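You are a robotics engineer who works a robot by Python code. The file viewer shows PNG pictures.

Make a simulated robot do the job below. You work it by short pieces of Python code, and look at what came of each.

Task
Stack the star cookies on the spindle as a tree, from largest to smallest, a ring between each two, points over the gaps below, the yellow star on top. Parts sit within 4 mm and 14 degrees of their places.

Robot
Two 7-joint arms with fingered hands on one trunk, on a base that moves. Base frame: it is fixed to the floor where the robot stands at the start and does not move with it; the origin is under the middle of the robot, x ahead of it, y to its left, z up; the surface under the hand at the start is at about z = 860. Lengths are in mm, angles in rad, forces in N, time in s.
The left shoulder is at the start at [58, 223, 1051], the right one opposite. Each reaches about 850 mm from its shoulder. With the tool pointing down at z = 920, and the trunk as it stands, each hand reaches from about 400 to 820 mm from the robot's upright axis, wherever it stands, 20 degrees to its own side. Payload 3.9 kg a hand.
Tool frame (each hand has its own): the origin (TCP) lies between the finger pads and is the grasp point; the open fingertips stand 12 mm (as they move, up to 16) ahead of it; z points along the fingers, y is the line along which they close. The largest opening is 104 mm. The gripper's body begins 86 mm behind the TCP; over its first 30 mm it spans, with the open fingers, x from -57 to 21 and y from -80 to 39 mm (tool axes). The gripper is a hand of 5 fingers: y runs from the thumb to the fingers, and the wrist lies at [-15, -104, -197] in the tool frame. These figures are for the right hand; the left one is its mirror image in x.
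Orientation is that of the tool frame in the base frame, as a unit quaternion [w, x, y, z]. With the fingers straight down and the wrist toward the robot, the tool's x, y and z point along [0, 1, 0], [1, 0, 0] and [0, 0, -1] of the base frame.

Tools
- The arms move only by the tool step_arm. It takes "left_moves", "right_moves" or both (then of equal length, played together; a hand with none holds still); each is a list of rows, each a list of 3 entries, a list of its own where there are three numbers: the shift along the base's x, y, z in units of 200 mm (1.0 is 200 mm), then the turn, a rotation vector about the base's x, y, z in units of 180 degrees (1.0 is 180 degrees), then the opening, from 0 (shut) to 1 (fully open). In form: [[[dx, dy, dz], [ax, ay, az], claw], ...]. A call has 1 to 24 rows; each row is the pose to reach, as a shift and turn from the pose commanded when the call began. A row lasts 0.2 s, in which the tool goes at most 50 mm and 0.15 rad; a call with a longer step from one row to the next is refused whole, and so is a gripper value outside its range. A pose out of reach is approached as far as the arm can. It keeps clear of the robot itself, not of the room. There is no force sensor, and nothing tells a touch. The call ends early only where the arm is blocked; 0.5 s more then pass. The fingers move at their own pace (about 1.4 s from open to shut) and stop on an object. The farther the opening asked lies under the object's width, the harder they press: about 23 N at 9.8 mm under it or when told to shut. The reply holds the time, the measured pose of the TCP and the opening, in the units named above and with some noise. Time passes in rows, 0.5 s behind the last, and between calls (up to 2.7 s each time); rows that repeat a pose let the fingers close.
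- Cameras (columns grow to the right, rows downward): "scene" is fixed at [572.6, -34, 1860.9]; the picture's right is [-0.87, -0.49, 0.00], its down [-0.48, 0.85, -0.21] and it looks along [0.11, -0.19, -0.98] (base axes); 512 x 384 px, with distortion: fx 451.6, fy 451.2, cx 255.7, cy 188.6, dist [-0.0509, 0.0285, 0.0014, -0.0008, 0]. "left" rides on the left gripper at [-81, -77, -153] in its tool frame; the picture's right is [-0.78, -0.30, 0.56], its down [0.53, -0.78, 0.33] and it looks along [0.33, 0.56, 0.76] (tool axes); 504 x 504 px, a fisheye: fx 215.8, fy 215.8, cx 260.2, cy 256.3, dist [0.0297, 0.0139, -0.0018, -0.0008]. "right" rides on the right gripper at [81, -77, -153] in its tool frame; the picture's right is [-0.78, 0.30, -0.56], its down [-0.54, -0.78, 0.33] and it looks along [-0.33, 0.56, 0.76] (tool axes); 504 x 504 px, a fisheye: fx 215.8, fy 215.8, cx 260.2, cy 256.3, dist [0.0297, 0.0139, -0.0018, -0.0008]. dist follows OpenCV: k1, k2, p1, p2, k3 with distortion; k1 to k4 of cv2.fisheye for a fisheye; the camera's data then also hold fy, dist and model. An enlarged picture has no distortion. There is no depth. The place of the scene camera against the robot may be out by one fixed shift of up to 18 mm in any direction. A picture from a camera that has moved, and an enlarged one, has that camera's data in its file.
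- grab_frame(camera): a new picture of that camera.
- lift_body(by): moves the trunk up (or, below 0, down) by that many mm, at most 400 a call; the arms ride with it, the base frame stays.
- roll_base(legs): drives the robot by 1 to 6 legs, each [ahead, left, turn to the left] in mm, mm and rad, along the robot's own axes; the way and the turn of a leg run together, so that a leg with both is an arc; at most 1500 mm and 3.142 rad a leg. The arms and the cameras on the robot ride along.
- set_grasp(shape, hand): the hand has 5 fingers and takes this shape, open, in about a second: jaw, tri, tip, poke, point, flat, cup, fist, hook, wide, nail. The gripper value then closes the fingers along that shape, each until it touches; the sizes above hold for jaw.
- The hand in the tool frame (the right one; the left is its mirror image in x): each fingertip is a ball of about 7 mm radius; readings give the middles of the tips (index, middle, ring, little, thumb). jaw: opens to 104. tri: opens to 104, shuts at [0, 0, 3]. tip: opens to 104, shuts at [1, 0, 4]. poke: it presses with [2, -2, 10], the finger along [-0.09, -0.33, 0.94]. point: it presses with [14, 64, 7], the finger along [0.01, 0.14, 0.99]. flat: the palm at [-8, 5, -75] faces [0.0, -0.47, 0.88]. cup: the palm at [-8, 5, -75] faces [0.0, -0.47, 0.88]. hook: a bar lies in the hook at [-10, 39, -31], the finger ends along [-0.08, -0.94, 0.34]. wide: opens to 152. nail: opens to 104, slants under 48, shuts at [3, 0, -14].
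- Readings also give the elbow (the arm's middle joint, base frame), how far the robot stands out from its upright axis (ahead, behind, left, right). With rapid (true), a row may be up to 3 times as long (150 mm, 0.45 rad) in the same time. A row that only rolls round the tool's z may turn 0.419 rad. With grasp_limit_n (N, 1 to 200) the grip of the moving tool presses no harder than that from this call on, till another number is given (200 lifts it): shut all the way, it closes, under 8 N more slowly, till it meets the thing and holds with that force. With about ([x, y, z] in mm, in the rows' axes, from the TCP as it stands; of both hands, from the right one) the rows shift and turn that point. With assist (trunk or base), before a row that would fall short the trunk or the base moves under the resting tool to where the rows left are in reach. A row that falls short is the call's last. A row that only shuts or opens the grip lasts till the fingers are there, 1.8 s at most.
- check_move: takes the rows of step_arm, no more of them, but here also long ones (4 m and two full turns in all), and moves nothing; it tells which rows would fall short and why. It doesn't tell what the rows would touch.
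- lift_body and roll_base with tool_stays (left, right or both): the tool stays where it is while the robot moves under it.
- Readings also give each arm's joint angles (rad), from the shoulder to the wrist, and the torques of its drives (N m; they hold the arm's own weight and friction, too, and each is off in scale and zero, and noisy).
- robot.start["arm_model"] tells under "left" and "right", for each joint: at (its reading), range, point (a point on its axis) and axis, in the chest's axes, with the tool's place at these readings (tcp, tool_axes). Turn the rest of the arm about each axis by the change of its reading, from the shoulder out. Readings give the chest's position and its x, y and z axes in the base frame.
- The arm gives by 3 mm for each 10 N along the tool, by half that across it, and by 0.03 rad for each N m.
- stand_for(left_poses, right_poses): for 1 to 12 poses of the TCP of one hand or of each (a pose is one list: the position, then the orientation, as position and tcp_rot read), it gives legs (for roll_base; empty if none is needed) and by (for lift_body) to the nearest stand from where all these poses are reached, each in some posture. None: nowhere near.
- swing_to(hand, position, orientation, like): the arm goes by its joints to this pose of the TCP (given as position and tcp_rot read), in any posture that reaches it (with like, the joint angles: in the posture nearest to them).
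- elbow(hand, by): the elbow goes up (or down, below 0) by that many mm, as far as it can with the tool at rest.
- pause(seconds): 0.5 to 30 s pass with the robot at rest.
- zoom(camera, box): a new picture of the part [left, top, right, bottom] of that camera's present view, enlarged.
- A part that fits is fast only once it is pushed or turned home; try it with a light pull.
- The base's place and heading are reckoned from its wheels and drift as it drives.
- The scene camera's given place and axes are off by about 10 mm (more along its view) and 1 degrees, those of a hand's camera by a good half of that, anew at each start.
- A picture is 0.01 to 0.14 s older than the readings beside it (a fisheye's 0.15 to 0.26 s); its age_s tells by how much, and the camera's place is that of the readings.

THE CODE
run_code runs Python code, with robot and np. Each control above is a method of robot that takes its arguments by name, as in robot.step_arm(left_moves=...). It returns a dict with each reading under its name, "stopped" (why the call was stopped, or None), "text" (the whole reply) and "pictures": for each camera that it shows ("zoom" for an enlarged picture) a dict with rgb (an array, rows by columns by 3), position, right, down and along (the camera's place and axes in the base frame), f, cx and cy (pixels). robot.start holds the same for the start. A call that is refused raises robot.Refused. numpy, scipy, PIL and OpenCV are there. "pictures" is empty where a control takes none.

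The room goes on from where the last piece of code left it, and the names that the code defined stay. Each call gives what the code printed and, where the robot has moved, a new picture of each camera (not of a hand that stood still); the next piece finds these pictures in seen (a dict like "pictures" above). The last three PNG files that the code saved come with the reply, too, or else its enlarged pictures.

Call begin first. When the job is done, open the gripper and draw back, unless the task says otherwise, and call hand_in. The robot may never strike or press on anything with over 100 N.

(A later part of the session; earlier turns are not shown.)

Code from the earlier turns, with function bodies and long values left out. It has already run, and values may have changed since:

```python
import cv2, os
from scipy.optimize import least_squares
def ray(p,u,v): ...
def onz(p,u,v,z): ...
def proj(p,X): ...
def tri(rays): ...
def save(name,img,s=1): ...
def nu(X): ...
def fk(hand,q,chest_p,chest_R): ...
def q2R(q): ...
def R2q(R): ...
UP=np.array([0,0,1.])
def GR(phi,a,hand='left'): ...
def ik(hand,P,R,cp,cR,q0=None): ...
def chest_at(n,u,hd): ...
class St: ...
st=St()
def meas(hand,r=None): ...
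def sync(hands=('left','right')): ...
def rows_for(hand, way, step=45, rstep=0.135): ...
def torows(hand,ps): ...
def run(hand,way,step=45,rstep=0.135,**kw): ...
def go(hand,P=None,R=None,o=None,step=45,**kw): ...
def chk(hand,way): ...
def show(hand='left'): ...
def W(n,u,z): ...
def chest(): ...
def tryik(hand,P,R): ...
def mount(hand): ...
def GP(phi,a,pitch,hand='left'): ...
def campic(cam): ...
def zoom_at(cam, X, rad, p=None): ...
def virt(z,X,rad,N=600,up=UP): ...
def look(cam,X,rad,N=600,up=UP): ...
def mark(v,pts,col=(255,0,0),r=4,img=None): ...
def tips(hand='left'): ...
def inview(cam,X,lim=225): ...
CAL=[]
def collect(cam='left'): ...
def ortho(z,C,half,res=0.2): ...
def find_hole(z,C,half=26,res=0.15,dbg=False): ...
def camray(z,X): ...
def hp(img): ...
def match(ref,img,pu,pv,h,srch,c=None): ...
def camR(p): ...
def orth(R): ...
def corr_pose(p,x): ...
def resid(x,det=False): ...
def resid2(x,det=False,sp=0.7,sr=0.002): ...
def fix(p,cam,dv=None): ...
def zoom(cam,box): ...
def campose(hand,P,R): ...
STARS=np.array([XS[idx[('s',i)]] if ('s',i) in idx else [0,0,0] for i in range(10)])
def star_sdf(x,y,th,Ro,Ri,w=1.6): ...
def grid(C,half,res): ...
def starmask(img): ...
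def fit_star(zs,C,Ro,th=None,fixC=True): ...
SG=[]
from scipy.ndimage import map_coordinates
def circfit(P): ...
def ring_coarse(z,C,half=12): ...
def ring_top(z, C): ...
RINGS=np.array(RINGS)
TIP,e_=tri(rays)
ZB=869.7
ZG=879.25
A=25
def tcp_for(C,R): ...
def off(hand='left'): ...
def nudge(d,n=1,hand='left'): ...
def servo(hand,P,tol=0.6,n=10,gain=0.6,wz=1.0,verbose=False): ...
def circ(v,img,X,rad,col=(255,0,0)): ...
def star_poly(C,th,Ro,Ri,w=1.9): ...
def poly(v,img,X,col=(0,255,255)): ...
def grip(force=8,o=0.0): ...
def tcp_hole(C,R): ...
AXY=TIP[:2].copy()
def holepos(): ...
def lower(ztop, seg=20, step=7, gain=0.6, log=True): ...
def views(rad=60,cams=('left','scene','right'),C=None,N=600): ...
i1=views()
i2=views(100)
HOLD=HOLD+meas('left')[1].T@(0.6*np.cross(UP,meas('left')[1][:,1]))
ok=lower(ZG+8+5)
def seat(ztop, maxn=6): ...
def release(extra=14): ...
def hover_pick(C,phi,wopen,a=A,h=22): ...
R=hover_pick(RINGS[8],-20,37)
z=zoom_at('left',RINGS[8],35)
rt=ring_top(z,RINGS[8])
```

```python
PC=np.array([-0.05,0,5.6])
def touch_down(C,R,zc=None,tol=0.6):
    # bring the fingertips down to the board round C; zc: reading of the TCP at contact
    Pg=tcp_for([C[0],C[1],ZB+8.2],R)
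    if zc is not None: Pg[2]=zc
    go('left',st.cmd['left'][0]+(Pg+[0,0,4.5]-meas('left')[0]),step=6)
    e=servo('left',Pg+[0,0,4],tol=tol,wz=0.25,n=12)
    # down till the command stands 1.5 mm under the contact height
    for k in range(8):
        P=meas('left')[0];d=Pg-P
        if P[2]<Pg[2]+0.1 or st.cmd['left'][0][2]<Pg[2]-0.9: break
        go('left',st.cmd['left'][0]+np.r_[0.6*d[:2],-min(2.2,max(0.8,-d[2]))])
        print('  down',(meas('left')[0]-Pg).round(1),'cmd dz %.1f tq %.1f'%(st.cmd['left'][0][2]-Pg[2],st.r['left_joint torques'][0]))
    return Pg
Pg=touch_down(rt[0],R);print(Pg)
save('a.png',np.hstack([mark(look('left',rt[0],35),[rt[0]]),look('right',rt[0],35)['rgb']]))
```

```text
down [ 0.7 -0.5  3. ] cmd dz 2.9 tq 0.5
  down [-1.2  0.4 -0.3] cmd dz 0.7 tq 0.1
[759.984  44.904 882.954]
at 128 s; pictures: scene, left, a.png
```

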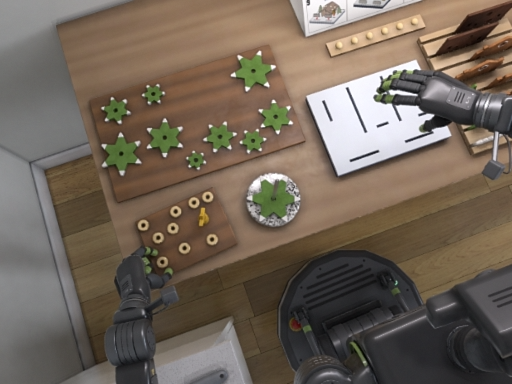

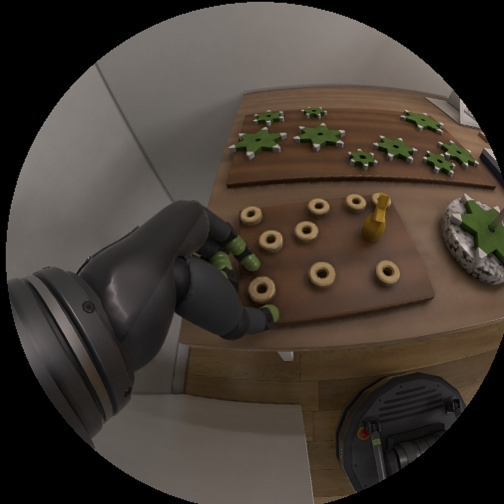

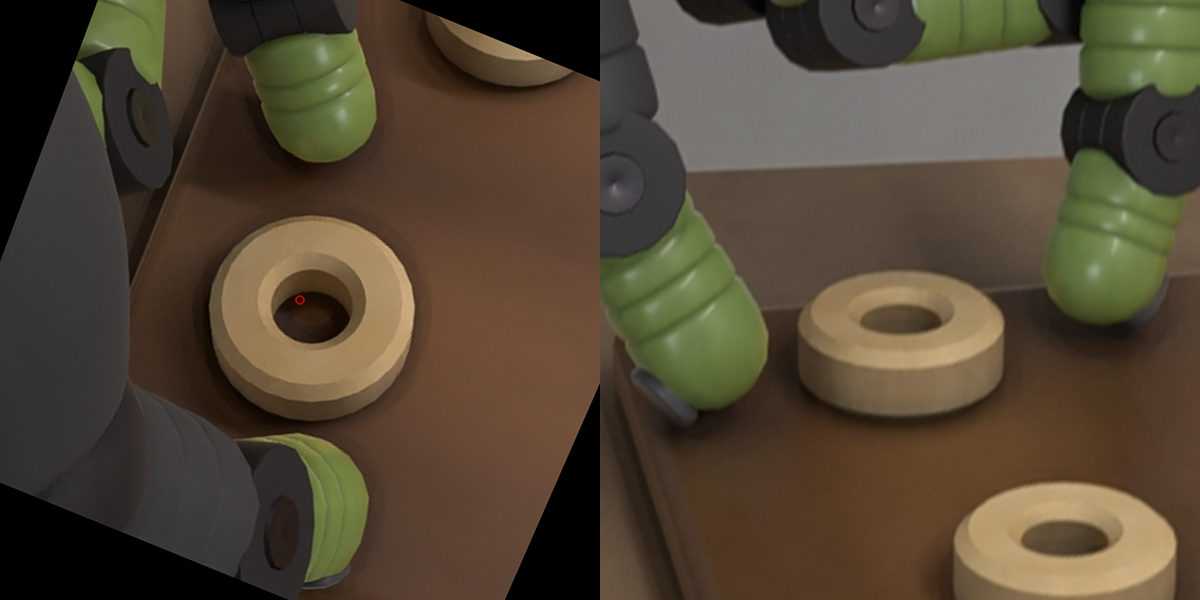

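```python
for k in range(3):
    nudge((0,0,-1.0));print(meas('left')[0]-Pg,st.r['left_joint torques'])
z=zoom_at('left',rt[0],35);rt2=ring_top(z,rt[0]);P,R_=meas('left');print(rt2,R_.T@(rt2[0]+[0,0,1.2]-P))
save('a.png',np.hstack([mark(virt(z,rt[0],35),[rt2[0]]),look('right',rt[0],35)['rgb']]))
```

```text
[ 0.  0. -1.] 1 moved [-0.2  0.  -0.1] err [ 0.532  0.095 -0.053] t 128.0 [206.1, -86.6, 1066.7]
[-1.384  0.396 -0.354] [-0.32, -0.8, 6.78, 2.63, -0.49, -0.48, -0.06]
[ 0.  0. -1.] 1 moved [ 0.2  0.2 -0.3] err [0.732 0.295 0.647] t 128.5 [204.9, -86.3, 1066.3]
[-1.184  0.596 -0.654] [-0.64, -2.02, 6.46, 2.2, -0.46, -0.14, -0.14]
[ 0.  0. -1.] 1 moved [-0.5 -0.1 -0.1] err [0.232 0.195 1.547] t 129.1 [204.9, -86.5, 1066.2]
[-1.684  0.496 -0.754] [-0.83, -1.04, 6.15, 2.26, -0.61, -0.07, -0.12]
(array([757.77 ,  41.328, 876.827]), np.float64(0.030924772074817142), 0.8356967568397522, np.float64(11.735639304668434)) [-1.85   0.886  5.483]
at 129 s; pictures: scene, a.png
```

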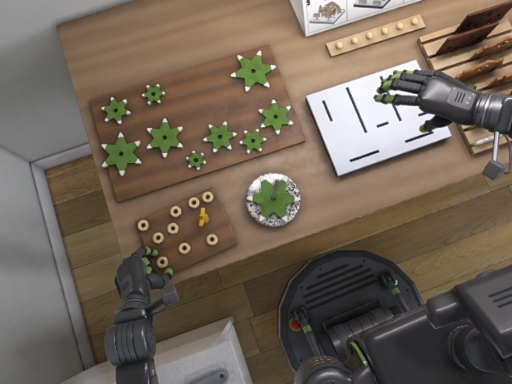

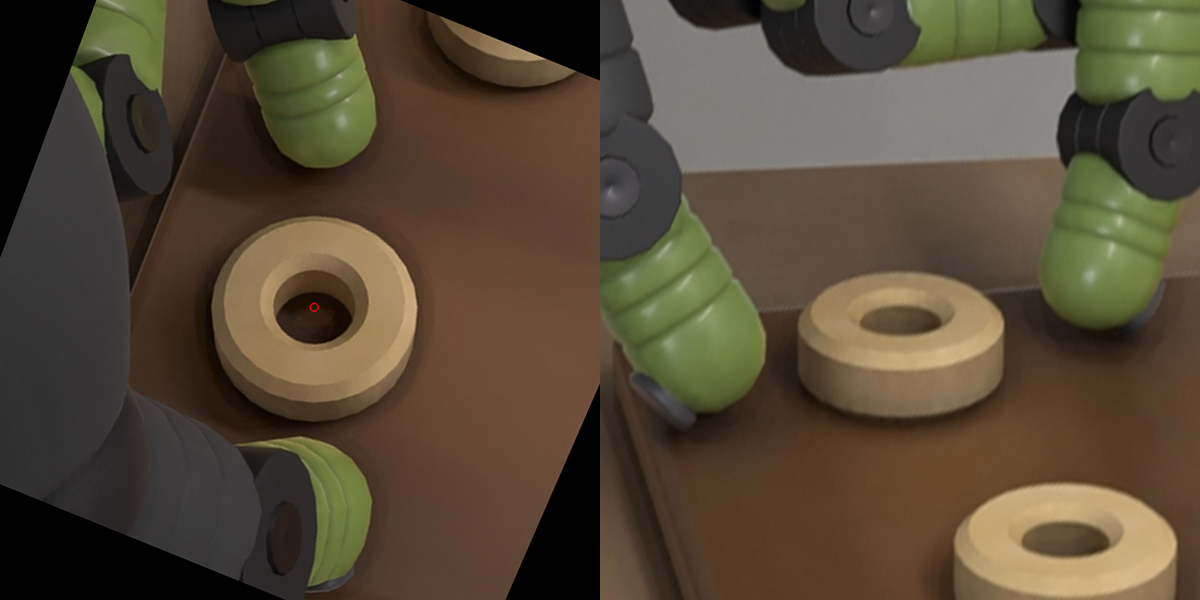

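```python
PC=np.array([-1.2,0.3,5.7])
nudge((0,0,1.5))
grip(8)
Pgr,Rgr=meas('left')
zb=zoom_at('left',rt2[0],35);rb=ring_top(zb,rt2[0]);print(rb,Rgr.T@(rb[0]+[0,0,1.2]-Pgr));vb=look('right',rt2[0],35)
go('left',st.cmd['left'][0]+[0,0,32],step=8);st.r=robot.pause(seconds=0.5);show();print(st.r['left_fingertips'])
P,R_=meas('left');C=P+R_@Rgr.T@(rb[0]-Pgr)
za=zoom_at('left',C,35);ra=ring_top(za,C);print(C,ra)
HOLD=R_.T@(ra[0]+[0,0,1.2]-P);print(HOLD)
save('a.png',np.vstack([np.hstack([virt(zb,rt2[0],35)['rgb'],vb['rgb']]),np.hstack([mark(virt(za,C,35),[ra[0]]),look('right',C,35)['rgb']])]))
```

```text
[0.  0.  1.5] 1 moved [0.  0.1 0.1] err [0.232 0.295 0.147] t 129.5 [205.0, -86.5, 1066.2]
grip w 17.1 [-1.0, 13.8, 3.6] [-1.3, -19.5, 2.9] P [758.2  45.3 882.6] t 132.4
(array([757.725,  42.976, 876.827]), np.float64(0.044157652396474845), 0.6323135495185852, np.float64(12.462941129139752)) [-0.155  0.336  5.138]
left t 134.2 P [759.4  45.1 913.6] err [ 1.332 -0.105 -0.553] rot err [-0.31 -0.07  0.25] w 17.4 elbow [473.0, 379.5, 1057.7] q [1.766, 1.967, -1.511, 2.136, -1.497, 0.899, -2.527]
[[0.4, 15.5, 3.5], [7.9, -3.2, -55.6], [25.2, -5.1, -62.3], [36.2, -6.7, -68.7], [-1.3, -19.5, 2.9]]
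[758.945  42.788 907.82 ] (array([755.285,  41.424, 907.82 ]), np.float64(0.292240057145122), 0.579422652721405, np.float64(11.320010940008483))
[-2.434 -2.645  6.204]
at 134 s; pictures: scene, left, a.png
```

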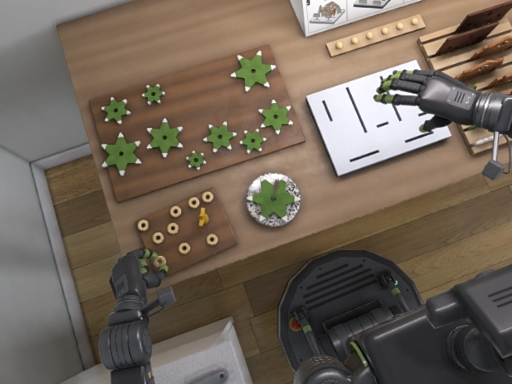

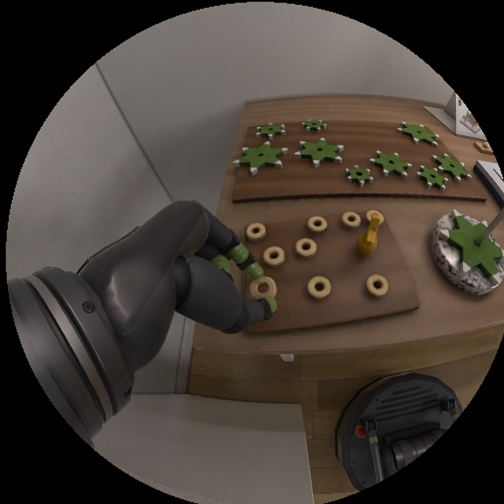

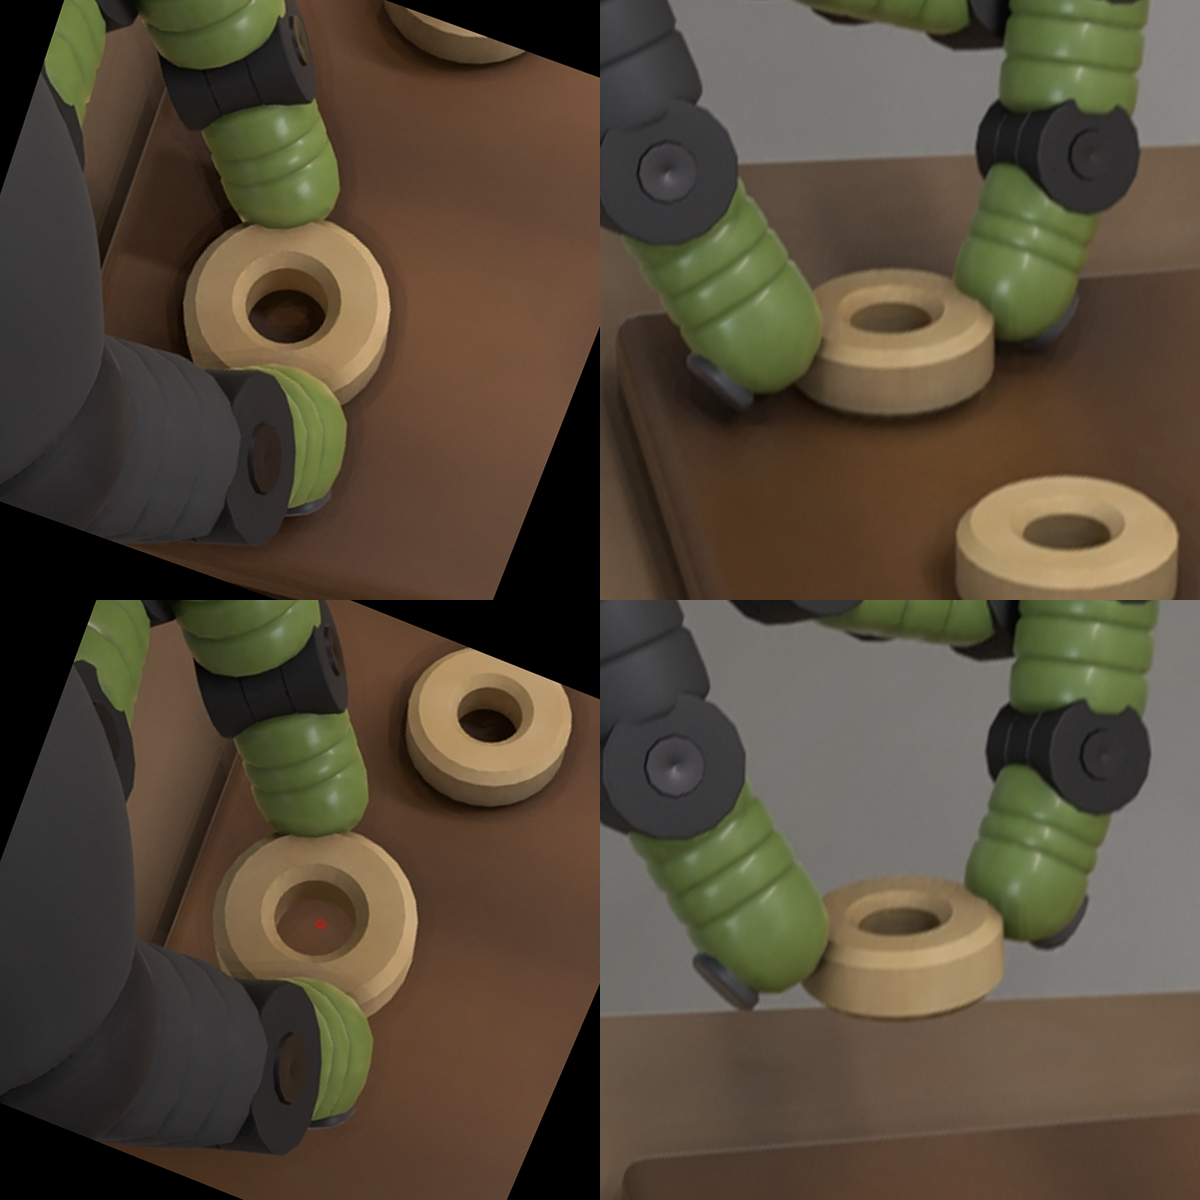

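```python
def ring_fit(z,C,srch=4.0):
    # C: guess of the top face's centre; uses the two chamfer edges of the top face
    res=0.1;img,to=ortho(z,C,20,res);f=cv2.GaussianBlur(img.astype(np.float32),(0,0),1.5)
    tan=((f[...,0]>f[...,1]*1.05)&(f[...,0]>f[...,2]*1.25)).astype(np.uint8);tan=cv2.erode(tan,np.ones((9,9),np.uint8))
    L=np.log(f.mean(2)+5);gy,gx=np.gradient(L);gx*=tan;gy*=tan;n=(img.shape[0]-1)/2
    t=np.linspace(0,2*np.pi,120,endpoint=False);ct,s_=np.cos(t),np.sin(t)
    def score(cx,cy,rs):
        tot=0
        for r_ in rs:
            u=n+(cx[:,None]+r_*ct)/res;v=n+(cy[:,None]+r_*s_)/res
            g=map_coordinates(gx,[v,u],order=1)*ct+map_coordinates(gy,[v,u],order=1)*s_
            tot=tot+np.minimum(abs(g),0.02).mean(1)
        return tot
    c=np.zeros(2)
    for hs,stp in ((srch,0.2),(0.25,0.05)):
        g=np.arange(-hs,hs+1e-6,stp);cx,cy=[a.ravel() for a in np.meshgrid(c[0]+g,c[1]+g)]
        sc_=score(cx,cy,RRAD);k=np.argmax(sc_);c=np.array([cx[k],cy[k]])
    rs=np.arange(4,13,0.1);prof=np.array([score(c[:1],c[1:],[r_])[0] for r_ in rs])
    return to(n+c[0]/res,n+c[1]/res),float(sc_[k]),prof
RRAD=(6.3,10.7)
f0=ring_fit(z,rt2[0]+[0,0,1.2]);print(f0[:2],rt2[0]);rs=np.arange(4,13,0.1)
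print([(round(rs[k],1),round(f0[2][k],4)) for k in range(1,len(rs)-1) if f0[2][k]>f0[2][k-1] and f0[2][k]>f0[2][k+1] and f0[2][k]>0.003])
fb=ring_fit(zb,rb[0]+[0,0,1.2]);print(fb[:2],Rgr.T@(fb[0]-Pgr))
fa=ring_fit(za,C+[0,0,1.2]);print(fa[:2],R_.T@(fa[0]-P))
st.r=robot.pause(seconds=4);P,R_=meas('left');za=zoom_at('left',C,35);fa=ring_fit(za,C+[0,0,1.2]);print(fa[:2],R_.T@(fa[0]-P),st.r['left_width'])
HOLD=R_.T@(fa[0]-P)
def circle3(C,r_): t=np.linspace(0,2*np.pi,48,endpoint=False);return C+r_*np.c_[np.cos(t),np.sin(t),0*t]
v=virt(za,C,20);im=v['rgb'].copy()
for r_ in RRAD: poly(v,im,circle3(fa[0],r_))
save('a.png',np.hstack([im,look('right',C,25)['rgb']]))
```

```text
(array([758.02 ,  41.278, 878.027]), 0.03276142783065019) [757.77   41.328 876.827]
[(np.float64(4.3), np.float64(0.0156)), (np.float64(4.7), np.float64(0.0122)), (np.float64(5.1), np.float64(0.0117)), (np.float64(6.3), np.float64(0.0175)), (np.float64(10.5), np.float64(0.0184)), (np.float64(11.4), np.float64(0.0105)), (np.float64(12.3), np.float64(0.0139)), (np.float64(12.6), np.float64(0.0138))]
(array([757.725,  43.076, 878.027]), 0.03207026818712075) [-0.07   0.302  5.098]
(array([756.345,  41.838, 909.02 ]), 0.030322567351304924) [-1.757 -1.787  5.888]
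(array([756.245,  41.888, 909.02 ]), 0.02976482842049184) [-1.788 -1.898  5.791] 17.4
at 138 s; pictures: scene, a.png
```

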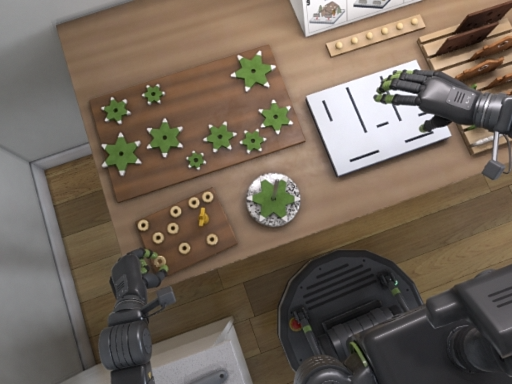

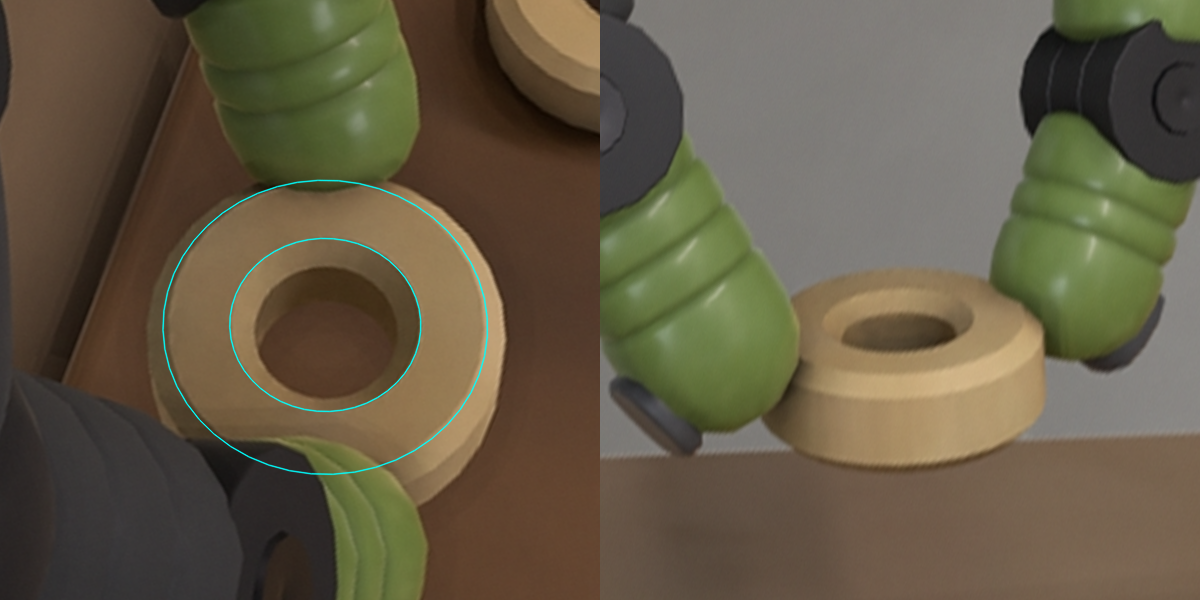

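```python
RRAD=(6.3,10.5)
def find_hole(z,C,half=13,res=0.12):
    img,to=ortho(z,C,half,res);f=cv2.GaussianBlur(img.astype(np.float32),(0,0),1.0)
    green=(f[...,1]>1.15*f[...,0])&(f[...,1]>1.4*f[...,2])&(f[...,1]>35)
    if green.sum()*res*res<60: return None
    g0=np.percentile(f[...,1][green],50);top=green&(f[...,1]>0.70*g0)
    n,lab,stats,cen=cv2.connectedComponentsWithStats((~top).astype(np.uint8));best=None
    for i in range(1,n):
        A_=stats[i,4]*res*res
        if 45<A_<130 and stats[i,0]>0 and stats[i,1]>0 and stats[i,0]+stats[i,2]<img.shape[1] and stats[i,1]+stats[i,3]<img.shape[0]:
            cn=max(cv2.findContours((lab==i).astype(np.uint8),cv2.RETR_EXTERNAL,cv2.CHAIN_APPROX_NONE)[0],key=len)[:,0].astype(float)
            c,rr=circfit(cn);rms=np.std(np.hypot(*(cn-c).T))*res
            if rms<0.35 and (best is None or rms<best[2]): best=(to(*c),rr*res*2+res,rms)
    return best
def findpart(z,C,kind):
    if kind=='ring':
        f=ring_fit(z,C);return f[0] if f[1]>0.015 else None
    f=find_hole(z,C);return None if f is None else f[0]
def remeasure(kind):
    global HOLD
    P,R=meas('left');C=P+R@HOLD;z=zoom_at('left',C,30);X=findpart(z,C,kind)
    if X is None or np.linalg.norm(X-C)>4: print('part not found in hand',X,C);save('a.png',views(40));raise RuntimeError('hold')
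    HOLD=R.T@(X-P);return z
def to_spindle(phi,kind,a=A,gap=8,zt=1125):
    Rp=GR(phi,a);c=st.cmd['left'][0];Ph=tcp_hole(TIP+[0,0,8+gap],Rp)
    way=[([c[0],c[1],zt],None,None),([Ph[0],Ph[1],zt],Rp,None),(Ph+[0,0,8],None,None,15)]
    t=chk('left',way)
    if not t.startswith('every row is in reach'): print(t);raise RuntimeError('reach')
    run('left',way,step=35,rstep=0.1);st.r=robot.pause(seconds=0.5);remeasure(kind)
    Ph=tcp_hole(TIP+[0,0,8+gap],meas('left')[1]);servo('left',Ph,wz=0.2,n=12);st.r=robot.pause(seconds=0.5)
    zl=remeasure(kind);C=holepos();zs=zoom_at('scene',C,40);Xs=findpart(zs,C,kind)
    print('hold',HOLD,'w',st.r['left_width'],'hole-axis: reading',(C[:2]-AXY).round(1),'scene',None if Xs is None else (Xs[:2]-AXY).round(1),'z',C[2].round(1))
    AX=np.array([TIP-[0,0,k] for k in range(0,60,10)])
    img=np.hstack([mark(virt(zl,C,30,500),[C],r=2),mark(virt(zs,C,30,500),[C,TIP],r=2),mark(look('right',C-[0,0,10],45,500),np.vstack([C,AX]),r=2)])
    return Xs,img
Xs,img=to_spindle(-60,'ring');save('a.png',img)
```

```text
hold [-2.475 -0.893  6.11 ] w 16.4 hole-axis: reading [-1.7  0. ] scene [-1.2 -0.6] z 1080.8
at 145 s; pictures: scene, left, a.png
```

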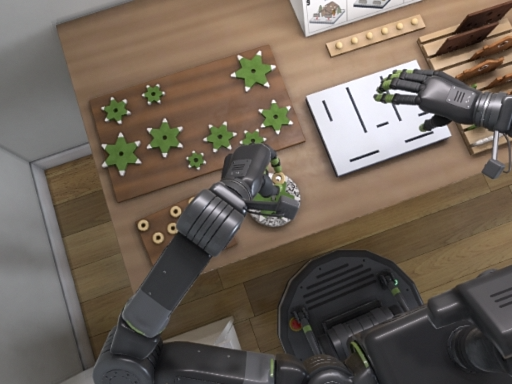

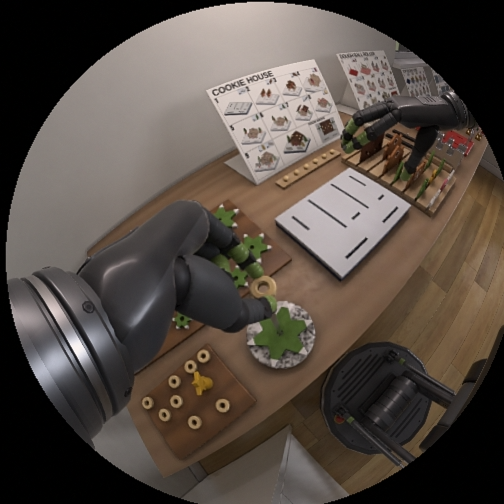

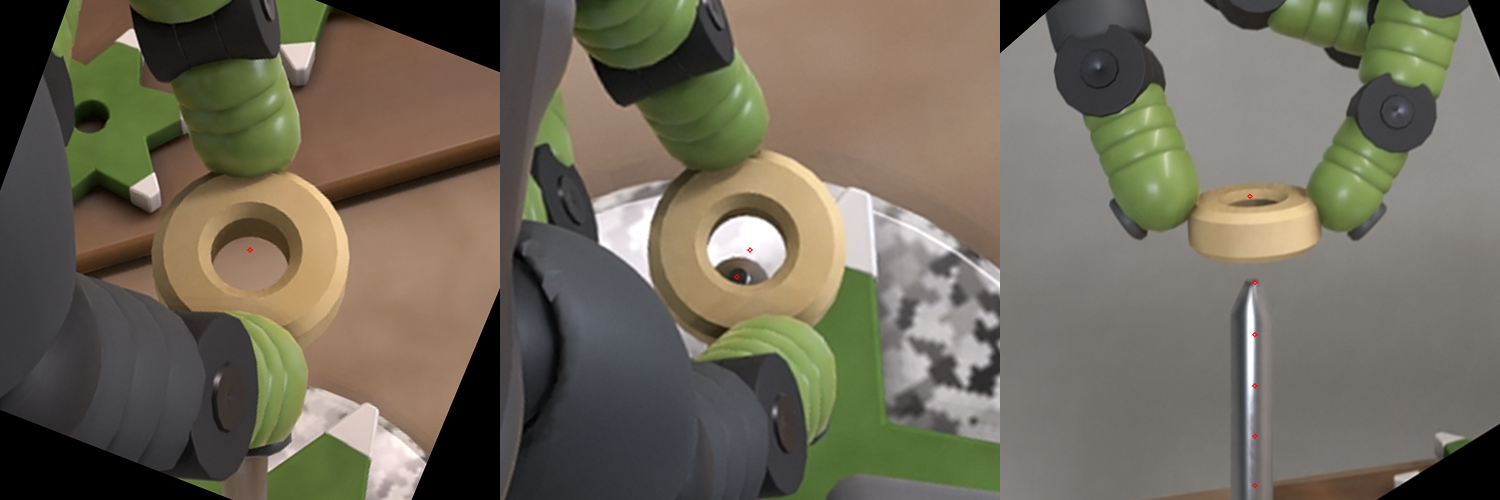

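```python
print(servo('left',tcp_hole(TIP+[0,0,8+4],meas('left')[1]),wz=0.2,n=12,verbose=False))
ok=lower(1048,seg=8,step=4)
i1=views(35,N=500)
if ok: ok=lower(ZG+16+5,seg=25)
i2=views(35,N=500)
save('a.png',np.vstack([i1,i2]));show()
```

```text
[-0.207 -0.225 -0.925]
  z 1070.3 lat [-1.5  0.6] zerr 0.6 tq1 9.2 w 16.4 chest 1069
  z 1061.0 lat [-1.  -0.6] zerr -0.7 tq1 9.6 w 16.2 chest 1069
  z 1052.5 lat [0.4 1.9] zerr -1.2 tq1 9.2 w 15.5 chest 1069
  z 1049.0 lat [ 0.7 -0.8] zerr -0.2 tq1 9.1 w 15.5 chest 1069
  z 1024.1 lat [-1.1  0.6] zerr -0.1 tq1 9.1 w 15.5 chest 1069
  z 997.6 lat [1.  0.3] zerr -1.6 tq1 9.5 w 17.3 chest 1069
  z 972.6 lat [ 0.7 -0.9] zerr -1.6 tq1 8.2 w 11.7 chest 1069
  z 950.1 lat [-0.5 -1.5] zerr 0.9 tq1 7.6 w 9.3 chest 1069
  z 926.5 lat [2.2 1.5] zerr 2.3 tq1 6.3 w 7.9 chest 1070
  z 902.2 lat [ 1.9 -0.4] zerr 3.0 tq1 5.0 w 6.6 chest 1070
  z 902.1 lat [ 1.7 -0.4] zerr 4.9 tq1 2.0 w 7.0 chest 1070
left t 158.5 P [ 629.4 -199.2  906.6] err [ 5.598 -0.678  4.879] rot err [-0.5  -0.49  0.41] w 7.0 elbow [646.9, 240.0, 1031.8] q [1.381, 1.25, -1.124, 2.231, -1.634, 0.967, -2.419]
at 159 s; pictures: scene, left, a.png
```

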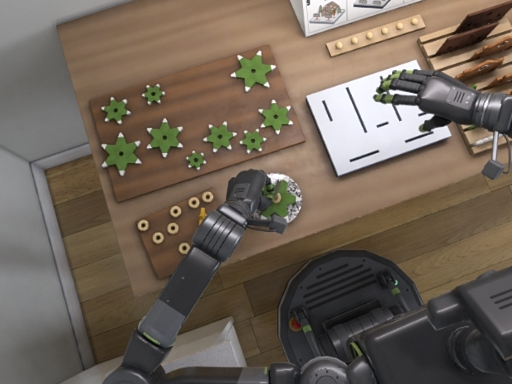

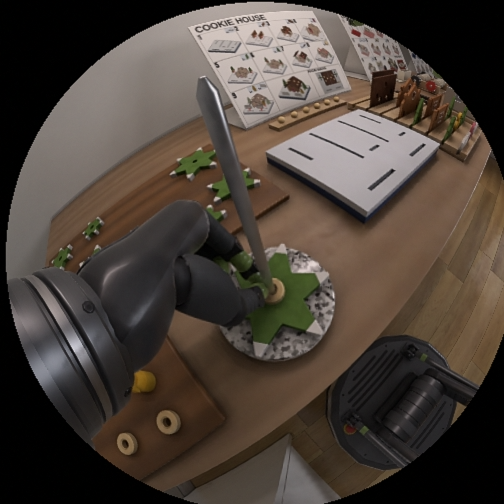

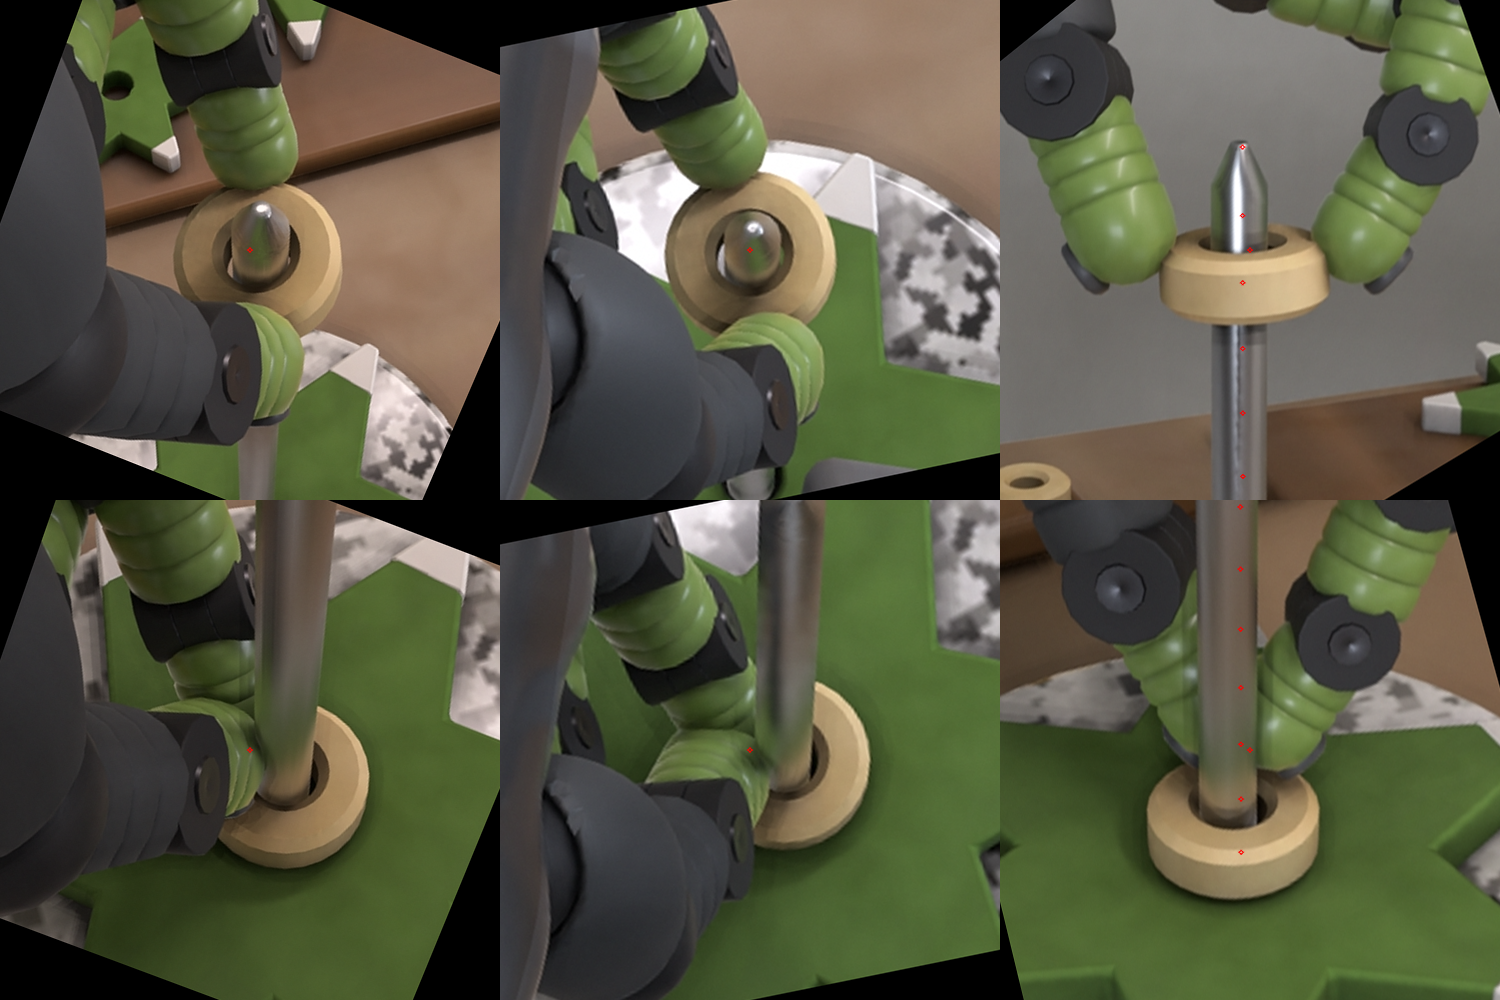

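```python
go('left',st.cmd['left'][0]+[0,0,7],o=0.4);run('left',[(None,None,0.4)]*3);show()
release(0)
def stack_pose(ztop,k,th=None):
    z=zoom_at('scene',[*AXY,ztop],75)
    return z
gz0=dict(CAL[13]['zs'])[0];gz0=fix(gz0,'scene')
def foot_shift():
    z=zoom_at('scene',[*AXY,ZG],70);a_=hp(ortho(gz0,np.r_[AXY,ZG],75,0.25)[0]);b_=hp(ortho(z,np.r_[AXY,ZG],75,0.25)[0]);n=(a_.shape[0]-1)//2;src=[];dst=[]
    for t in np.radians(np.arange(0,360,10)):
        pu,pv=int(n+4*51*np.cos(t)),int(n+4*51*np.sin(t));m=match(a_,b_,pu,pv,22,30)
        if m and m[2]>0.85: src.append([pu-n,n-pv]);dst.append([m[0]-n,n-m[1]])
    src=np.array(src)/4;dst=np.array(dst)/4
    f=least_squares(lambda p:((src@np.array([[np.cos(p[2]),np.sin(p[2])],[-np.sin(p[2]),np.cos(p[2])]])+p[:2])-dst).ravel(),[0,0,0],loss='cauchy',f_scale=0.15)
    print('foot shift',f.x[:2].round(2),'deg',np.degrees(f.x[2]).round(2),'n',len(src));return f.x,z
fs,z=foot_shift()
def star_angle(z,i,ztop):
    # direction of the points of star i (top face at ztop), from its white tips
    Ro=58-4*i;C=np.r_[AXY,ztop];img,to=ortho(z,C,Ro+4,0.25);xx,yy=grid(C,Ro+4,0.25);f=img.astype(np.float32)
    r_=np.hypot(xx-C[0],yy-C[1]);an=np.arctan2(yy-C[1],xx-C[0])
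    wh=(f.min(2)>0.8*f.max(2))&(f.mean(2)>140)&(r_>Ro-max(0.2*Ro,5)+1)&(r_<Ro-1)
    gr=(f[...,1]>1.15*f[...,0])&(r_>0.62*Ro)&(r_<0.75*Ro)
    m=gr if i==0 else wh
    return np.degrees(np.angle(np.exp(6j*an[m]).sum()))/6%60
print(star_angle(z,0,ZG+8))
save('a.png',np.hstack([virt(z,[*AXY,ZG+8],70)['rgb'],look('right',[*AXY,ZG+8],70)['rgb']]))
```

```text
left t 160.5 P [ 625.3 -200.7  908.6] err [ 1.498 -2.178 -0.121] rot err [-0.07 -0.14  0.07] w 41.6 elbow [649.9, 236.7, 1032.2] q [1.382, 1.244, -1.124, 2.236, -1.632, 0.976, -2.41]
released w 43.3
foot shift [-3.06 -1.35] deg -0.3 n 19
29.39785932331772
at 164 s; pictures: scene, left, a.png
```

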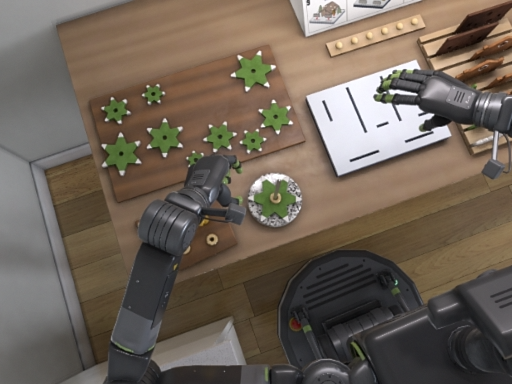

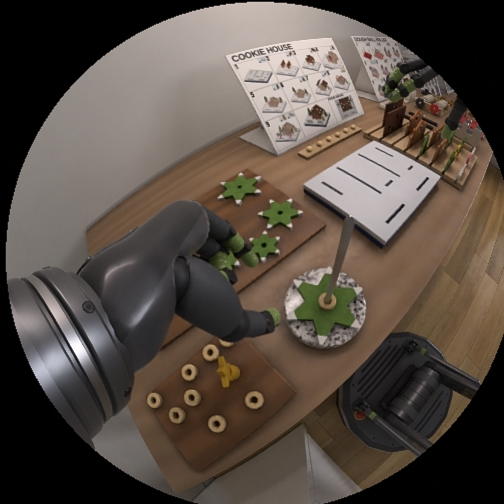

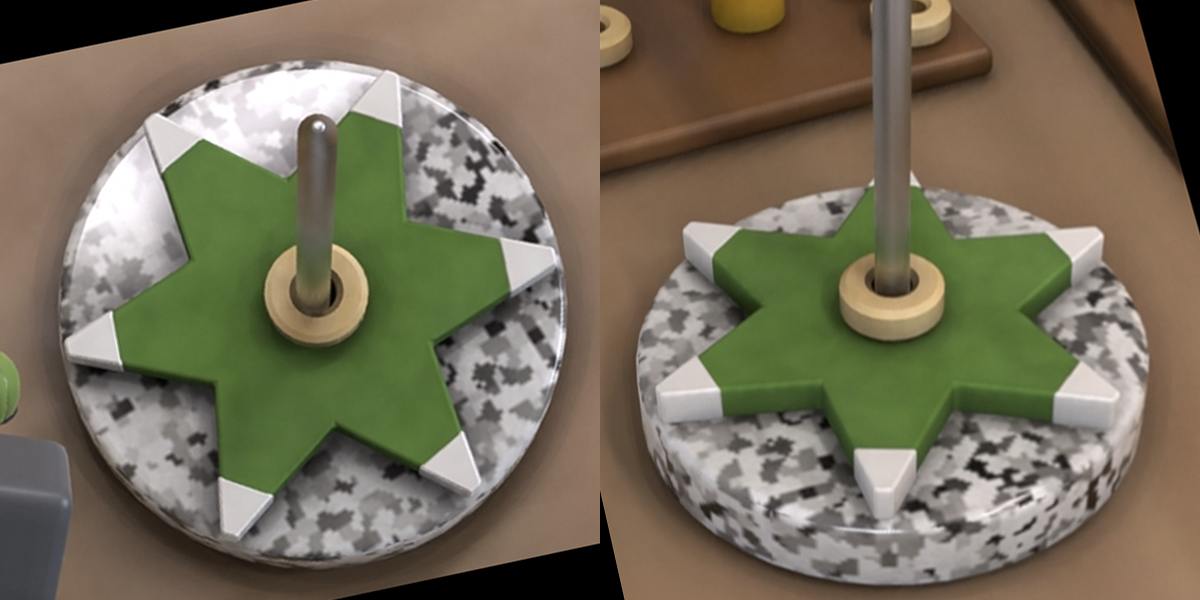

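```python
TIP0=TIP.copy()
def foot_shift():
    C=np.r_[TIP0[:2],ZG];z=zoom_at('scene',[*AXY,ZG],72);a_=hp(ortho(gz0,C,85,0.25)[0]);b_=hp(ortho(z,C,85,0.25)[0]);n=(a_.shape[0]-1)//2;src=[];dst=[]
    for t in np.radians(np.arange(0,360,7.5)):
        pu,pv=int(n+4*52*np.cos(t)),int(n+4*52*np.sin(t));d=(AXY-TIP0[:2])*4
        m=match(a_,b_,pu,pv,20,28,c=(pu+d[0],pv-d[1]))
        if m and m[2]>0.85: src.append([pu-n,n-pv]);dst.append([m[0]-n,n-m[1]])
    src=np.array(src)/4;dst=np.array(dst)/4
    f=least_squares(lambda p:((src@np.array([[np.cos(p[2]),np.sin(p[2])],[-np.sin(p[2]),np.cos(p[2])]])+p[:2])-dst).ravel(),[*np.median(dst-src,0),0],loss='cauchy',f_scale=0.15)
    print('foot shift',f.x[:2].round(2),'deg',np.degrees(f.x[2]).round(2),'n',len(src),'res',np.median(abs(f.fun)).round(2));return f.x,z
def track():
    global TIP,AXY
    fs,z=foot_shift();TIP=TIP0+[fs[0],fs[1],0];AXY=TIP[:2].copy();return z
track()
def segdist(a,b,c,d):
    t=np.linspace(0,1,40);P=a+np.outer(t,b-a);Q=c+np.outer(t,d-c);return np.min(np.linalg.norm(P[:,None]-Q[None],axis=2))
def clear(P,R,q0=None):
    q,e,m=ik('left',P,R,*chest(),q0=np.array(st.r['left_joint angles']) if q0 is None else q0);pts=fk('left',q,*chest())[2]
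    wr=P+R@[15,-104,-197];cam=P+R@[-81,-77,-153];s0,s1=np.r_[AXY,ZG],TIP
    return 'e%.0f m%.2f q7 %.2f fore %.0f hand %.0f cam %.0f'%(e,m,q[6],segdist(pts[3],wr,s0,s1)-55,segdist(wr,P+R@[10,-20,-70],s0,s1)-50,segdist(cam,P+R@[15,-80,-170],s0,s1)-28)
qflip=np.array([1.7,1.0,-1.3,1.8,1.5,-1.0,0.7])
for i in range(1,10):
    for phi in np.degrees(SG[i][0])%60+30-np.array([60,120,180]):
        if phi<-115: continue
        R=GR(phi,A);P=tcp_for([*STARS[i,:2],ZB+8.2],R)
        print(i,'%.0f'%phi,clear(P,R),'| flip',clear(P,R,qflip))
R=GR(-82.6,A);print(chk('left',[([716,-369,1120],R),([716,-369,883],R)]))
```

```text
foot shift [-3.11 -1.45] deg -0.29 n 28 res 0.03
1 13 e0 m0.67 q7 -1.03 fore 5 hand 132 cam 171 | flip e0 m0.57 q7 1.94 fore 4 hand 132 cam 171
1 -47 e0 m0.31 q7 -2.69 fore 80 hand 172 cam 205 | flip e0 m0.78 q7 0.43 fore 75 hand 172 cam 205
1 -107 e202 m0.01 q7 -2.99 fore 112 hand 288 cam 243 | flip e75 m0.09 q7 -0.99 fore 10 hand 288 cam 243
2 -24 e0 m0.22 q7 -2.79 fore 298 hand 320 cam 274 | flip e0 m1.02 q7 0.35 fore 297 hand 320 cam 274
2 -84 e214 m0.01 q7 -2.99 fore 317 hand 358 cam 349 | flip e51 m0.09 q7 -1.10 fore 198 hand 358 cam 349
3 -27 e0 m0.53 q7 -2.47 fore 223 hand 229 cam 192 | flip e0 m1.02 q7 0.64 fore 222 hand 229 cam 192
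3 -87 e175 m0.01 q7 -2.99 fore 263 hand 280 cam 263 | flip e17 m0.09 q7 -1.03 fore 150 hand 280 cam 263
4 -23 e0 m0.65 q7 -1.45 fore -13 hand 1 cam 50 | flip e0 m0.70 q7 1.57 fore -13 hand 1 cam 50
4 -83 e38 m0.01 q7 -2.99 fore 95 hand 135 cam 94 | flip e0 m0.81 q7 -0.09 fore 94 hand 135 cam 94
5 12 e0 m0.57 q7 -0.97 fore 5 hand 10 cam 56 | flip e0 m0.51 q7 2.05 fore 5 hand 10 cam 56
5 -48 e0 m0.36 q7 -2.64 fore 148 hand 144 cam 97 | flip e0 m0.94 q7 0.49 fore 148 hand 144 cam 97
5 -108 e187 m0.01 q7 -2.99 fore 180 hand 183 cam 172 | flip e0 m0.29 q7 -0.94 fore 136 hand 183 cam 172
6 -10 e0 m0.43 q7 -2.57 fore 226 hand 309 cam 318 | flip e0 m0.68 q7 0.54 fore 219 hand 309 cam 318
6 -70 e184 m0.01 q7 -2.99 fore 273 hand 407 cam 371 | flip e89 m0.09 q7 -0.86 fore 171 hand 407 cam 371
7 9 e0 m0.49 q7 -0.79 fore -50 hand -40 cam -4 | flip e0 m0.43 q7 2.22 fore -50 hand -40 cam -4
7 -51 e0 m0.58 q7 -2.43 fore 80 hand 78 cam 40 | flip e0 m0.75 q7 0.69 fore 80 hand 78 cam 40
7 -111 e156 m0.01 q7 -2.99 fore 132 hand 130 cam 107 | flip e0 m0.44 q7 -0.72 fore 127 hand 130 cam 107
8 7 e0 m0.80 q7 -1.66 fore 161 hand 204 cam 251 | flip e0 m0.89 q7 1.33 fore 157 hand 204 cam 251
8 -53 e81 m0.01 q7 -2.99 fore 216 hand 339 cam 291 | flip e28 m0.09 q7 -0.52 fore 129 hand 339 cam 291
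8 -113 e318 m0.01 q7 -2.99 fore 233 hand 372 cam 367 | flip e142 m0.09 q7 -1.32 fore 115 hand 372 cam 367
9 -12 e0 m0.58 q7 -1.71 fore 124 hand 128 cam 96 | flip e0 m0.58 q7 1.38 fore 124 hand 128 cam 96
9 -72 e68 m0.01 q7 -2.99 fore 234 hand 187 cam 162 | flip e0 m0.73 q7 -0.26 fore 235 hand 187 cam 162
left hand would fall short: row 1, 2 (row 1: joint 7 at its end (1 is at the shoulder); short by 23.0 mm and 0.035 rad; another posture of the arm reaches the last pose; with assist the robot looks for a place from which the rows are in reach)
left fingertips at the last pose, as now bent (base frame): [[720.0, -399.0, 878.0], [745.0, -362.0, 921.0], [763.0, -357.0, 921.0], [775.0, -354.0, 923.0], [713.0, -341.0, 879.0]]
at 164 s; pictures: scene, 359_zoom.png
```

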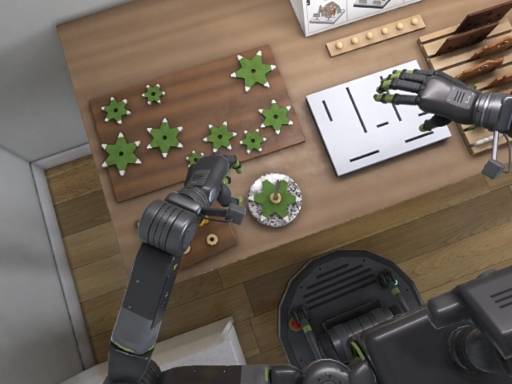

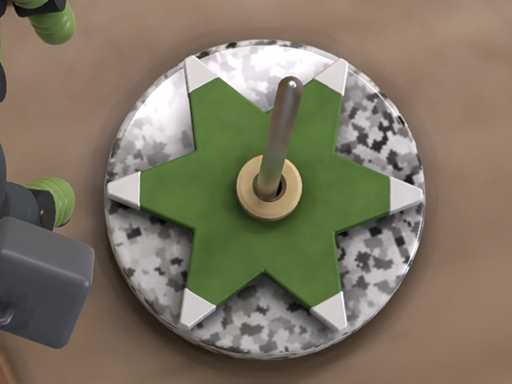

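```python
qa=np.array([2.25,1.1,-1.2,1.65,-1.5,0.4,-2.4])
Pa,Ra,pts=fk('left',qa,*chest());print(Pa,pts[3],pts[5],Ra.round(2))
qb=qa+[0,0,0,0,np.pi,-0.8,np.pi];print(fk('left',qb,*chest())[0])
for t in np.linspace(0,1,7): print(fk('left',qa+(qb-qa)*t,*chest())[0])
c=st.cmd['left'][0]
print(chk('left',[(c+[60,40,60],None),([780,-100,1200],None),(Pa,Ra)]))
```

```text
[ 732.296 -201.68  1440.522] [ 652.433  210.989 1153.367] [ 700.061    9.626 1374.702] [[ 0.9   0.43  0.01]
 [ 0.08 -0.15 -0.99]
 [-0.42  0.89 -0.17]]
[ 732.265 -201.611 1440.649]
[ 732.296 -201.68  1440.522]
[ 679.799 -178.462 1494.001]
[ 692.556 -137.78  1542.74 ]
[ 746.461 -120.353 1550.695]
[ 787.751 -139.73  1516.195]
[ 780.752 -176.472 1468.87 ]
[ 732.265 -201.611 1440.649]
every row is in reach
left fingertips at the last pose, as now bent (base frame): [[747.0, -211.0, 1465.0], [740.0, -155.0, 1440.0], [754.0, -146.0, 1432.0], [763.0, -138.0, 1428.0], [721.0, -201.0, 1412.0]]
at 164 s; pictures: scene
```

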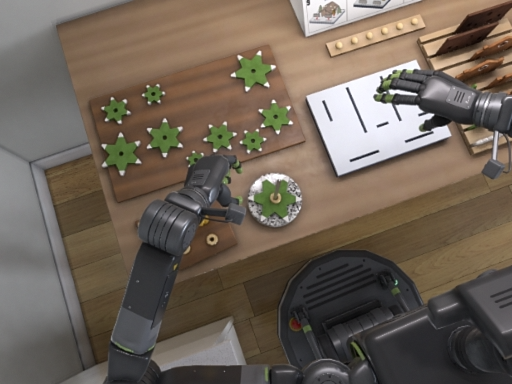

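```python
qa=np.array([2.2,1.1,-1.35,1.65,-1.5,0.4,-2.4])
Pa,Ra,pts=fk('left',qa,*chest());Ra=orth(Ra);print(Pa,pts[3],pts[5])
run('left',[(c+[60,40,60],None,None),([780,-100,1200],None,None),(Pa,Ra,None)],rstep=0.12);show()
q=np.array(st.r['left_joint angles']);like=q+[0,0,0,0,np.pi,-2*q[5],np.pi];print(like)
P,R_=meas('left')
try:
    st.r=robot.swing_to(hand='left',position=[float(v) for v in P],orientation=R2q(R_),like=[float(v) for v in like]);sync(['left']);print(st.r['text'])
except robot.Refused as ex: print(ex)
```

```text
[ 778.533 -241.924 1351.593] [ 657.231  206.818 1144.117] [ 734.113  -24.451 1324.138]
left t 168.2 P [ 781.1 -242.5 1349. ] err [ 2.567 -0.576 -2.593] rot err [ 0.26 -0.07 -0.04] w 43.4 elbow [683.2, 165.4, 1092.7] q [1.777, 0.988, -0.752, 1.658, -1.7, 0.651, -2.423]
[ 1.777  0.988 -0.752  1.658  1.442 -0.651  0.719]
time_s: 172.7
left_position: [780.9, -242.4, 1349.3]
left_tcp_rot: [0.558, 0.783, 0.226, -0.156]
left_width: 43.4
left_shape: tip
left_fingertips: [[0.2, 29.1, 4.7], [9.4, -4.6, -46.5], [25.0, -6.7, -54.5], [36.0, -7.5, -61.5], [-0.3, -30.1, 3.5]]
left_joint angles: [1.838, 1.007, -0.822, 1.653, 1.468, -0.627, 0.73]
left_joint torques: [12.0, -2.04, 6.7, 1.81, -0.48, 1.23, -0.01]
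left_elbow: [681.5, 172.3, 1096.4]
right_position: [487.9, -436.8, 1058.6]
right_tcp_rot: [0.147, 0.658, 0.721, 0.161]
right_width: 103.8
right_shape: jaw
right_fingertips: [[6.0, 58.1, 3.5], [-11.2, 58.5, 3.9], [-28.5, 58.5, 0.8], [-43.3, 57.1, -18.2], [0.3, -59.1, 2.2]]
right_joint angles: [1.859, 1.08, -1.21, 2.26, -1.763, 0.949, -2.534]
right_joint torques: [10.62, -1.34, 5.25, -2.35, -0.67, -0.67, 0.04]
right_elbow: [65.2, -612.0, 1092.4]
trunk travel left (down, up): [-187.0, 205.0]
robot x, y, heading: [195.6, -76.0, -0.647]
stands out: [598.0, 420.0, 569.0, 572.0]
chest position: [206.3, -86.8, 1068.5]
chest axes: [[0.7862, -0.5989, -0.1525], [0.6059, 0.7955, -0.0003], [0.1215, -0.0921, 0.9883]]
at 173 s; pictures: scene, left
```

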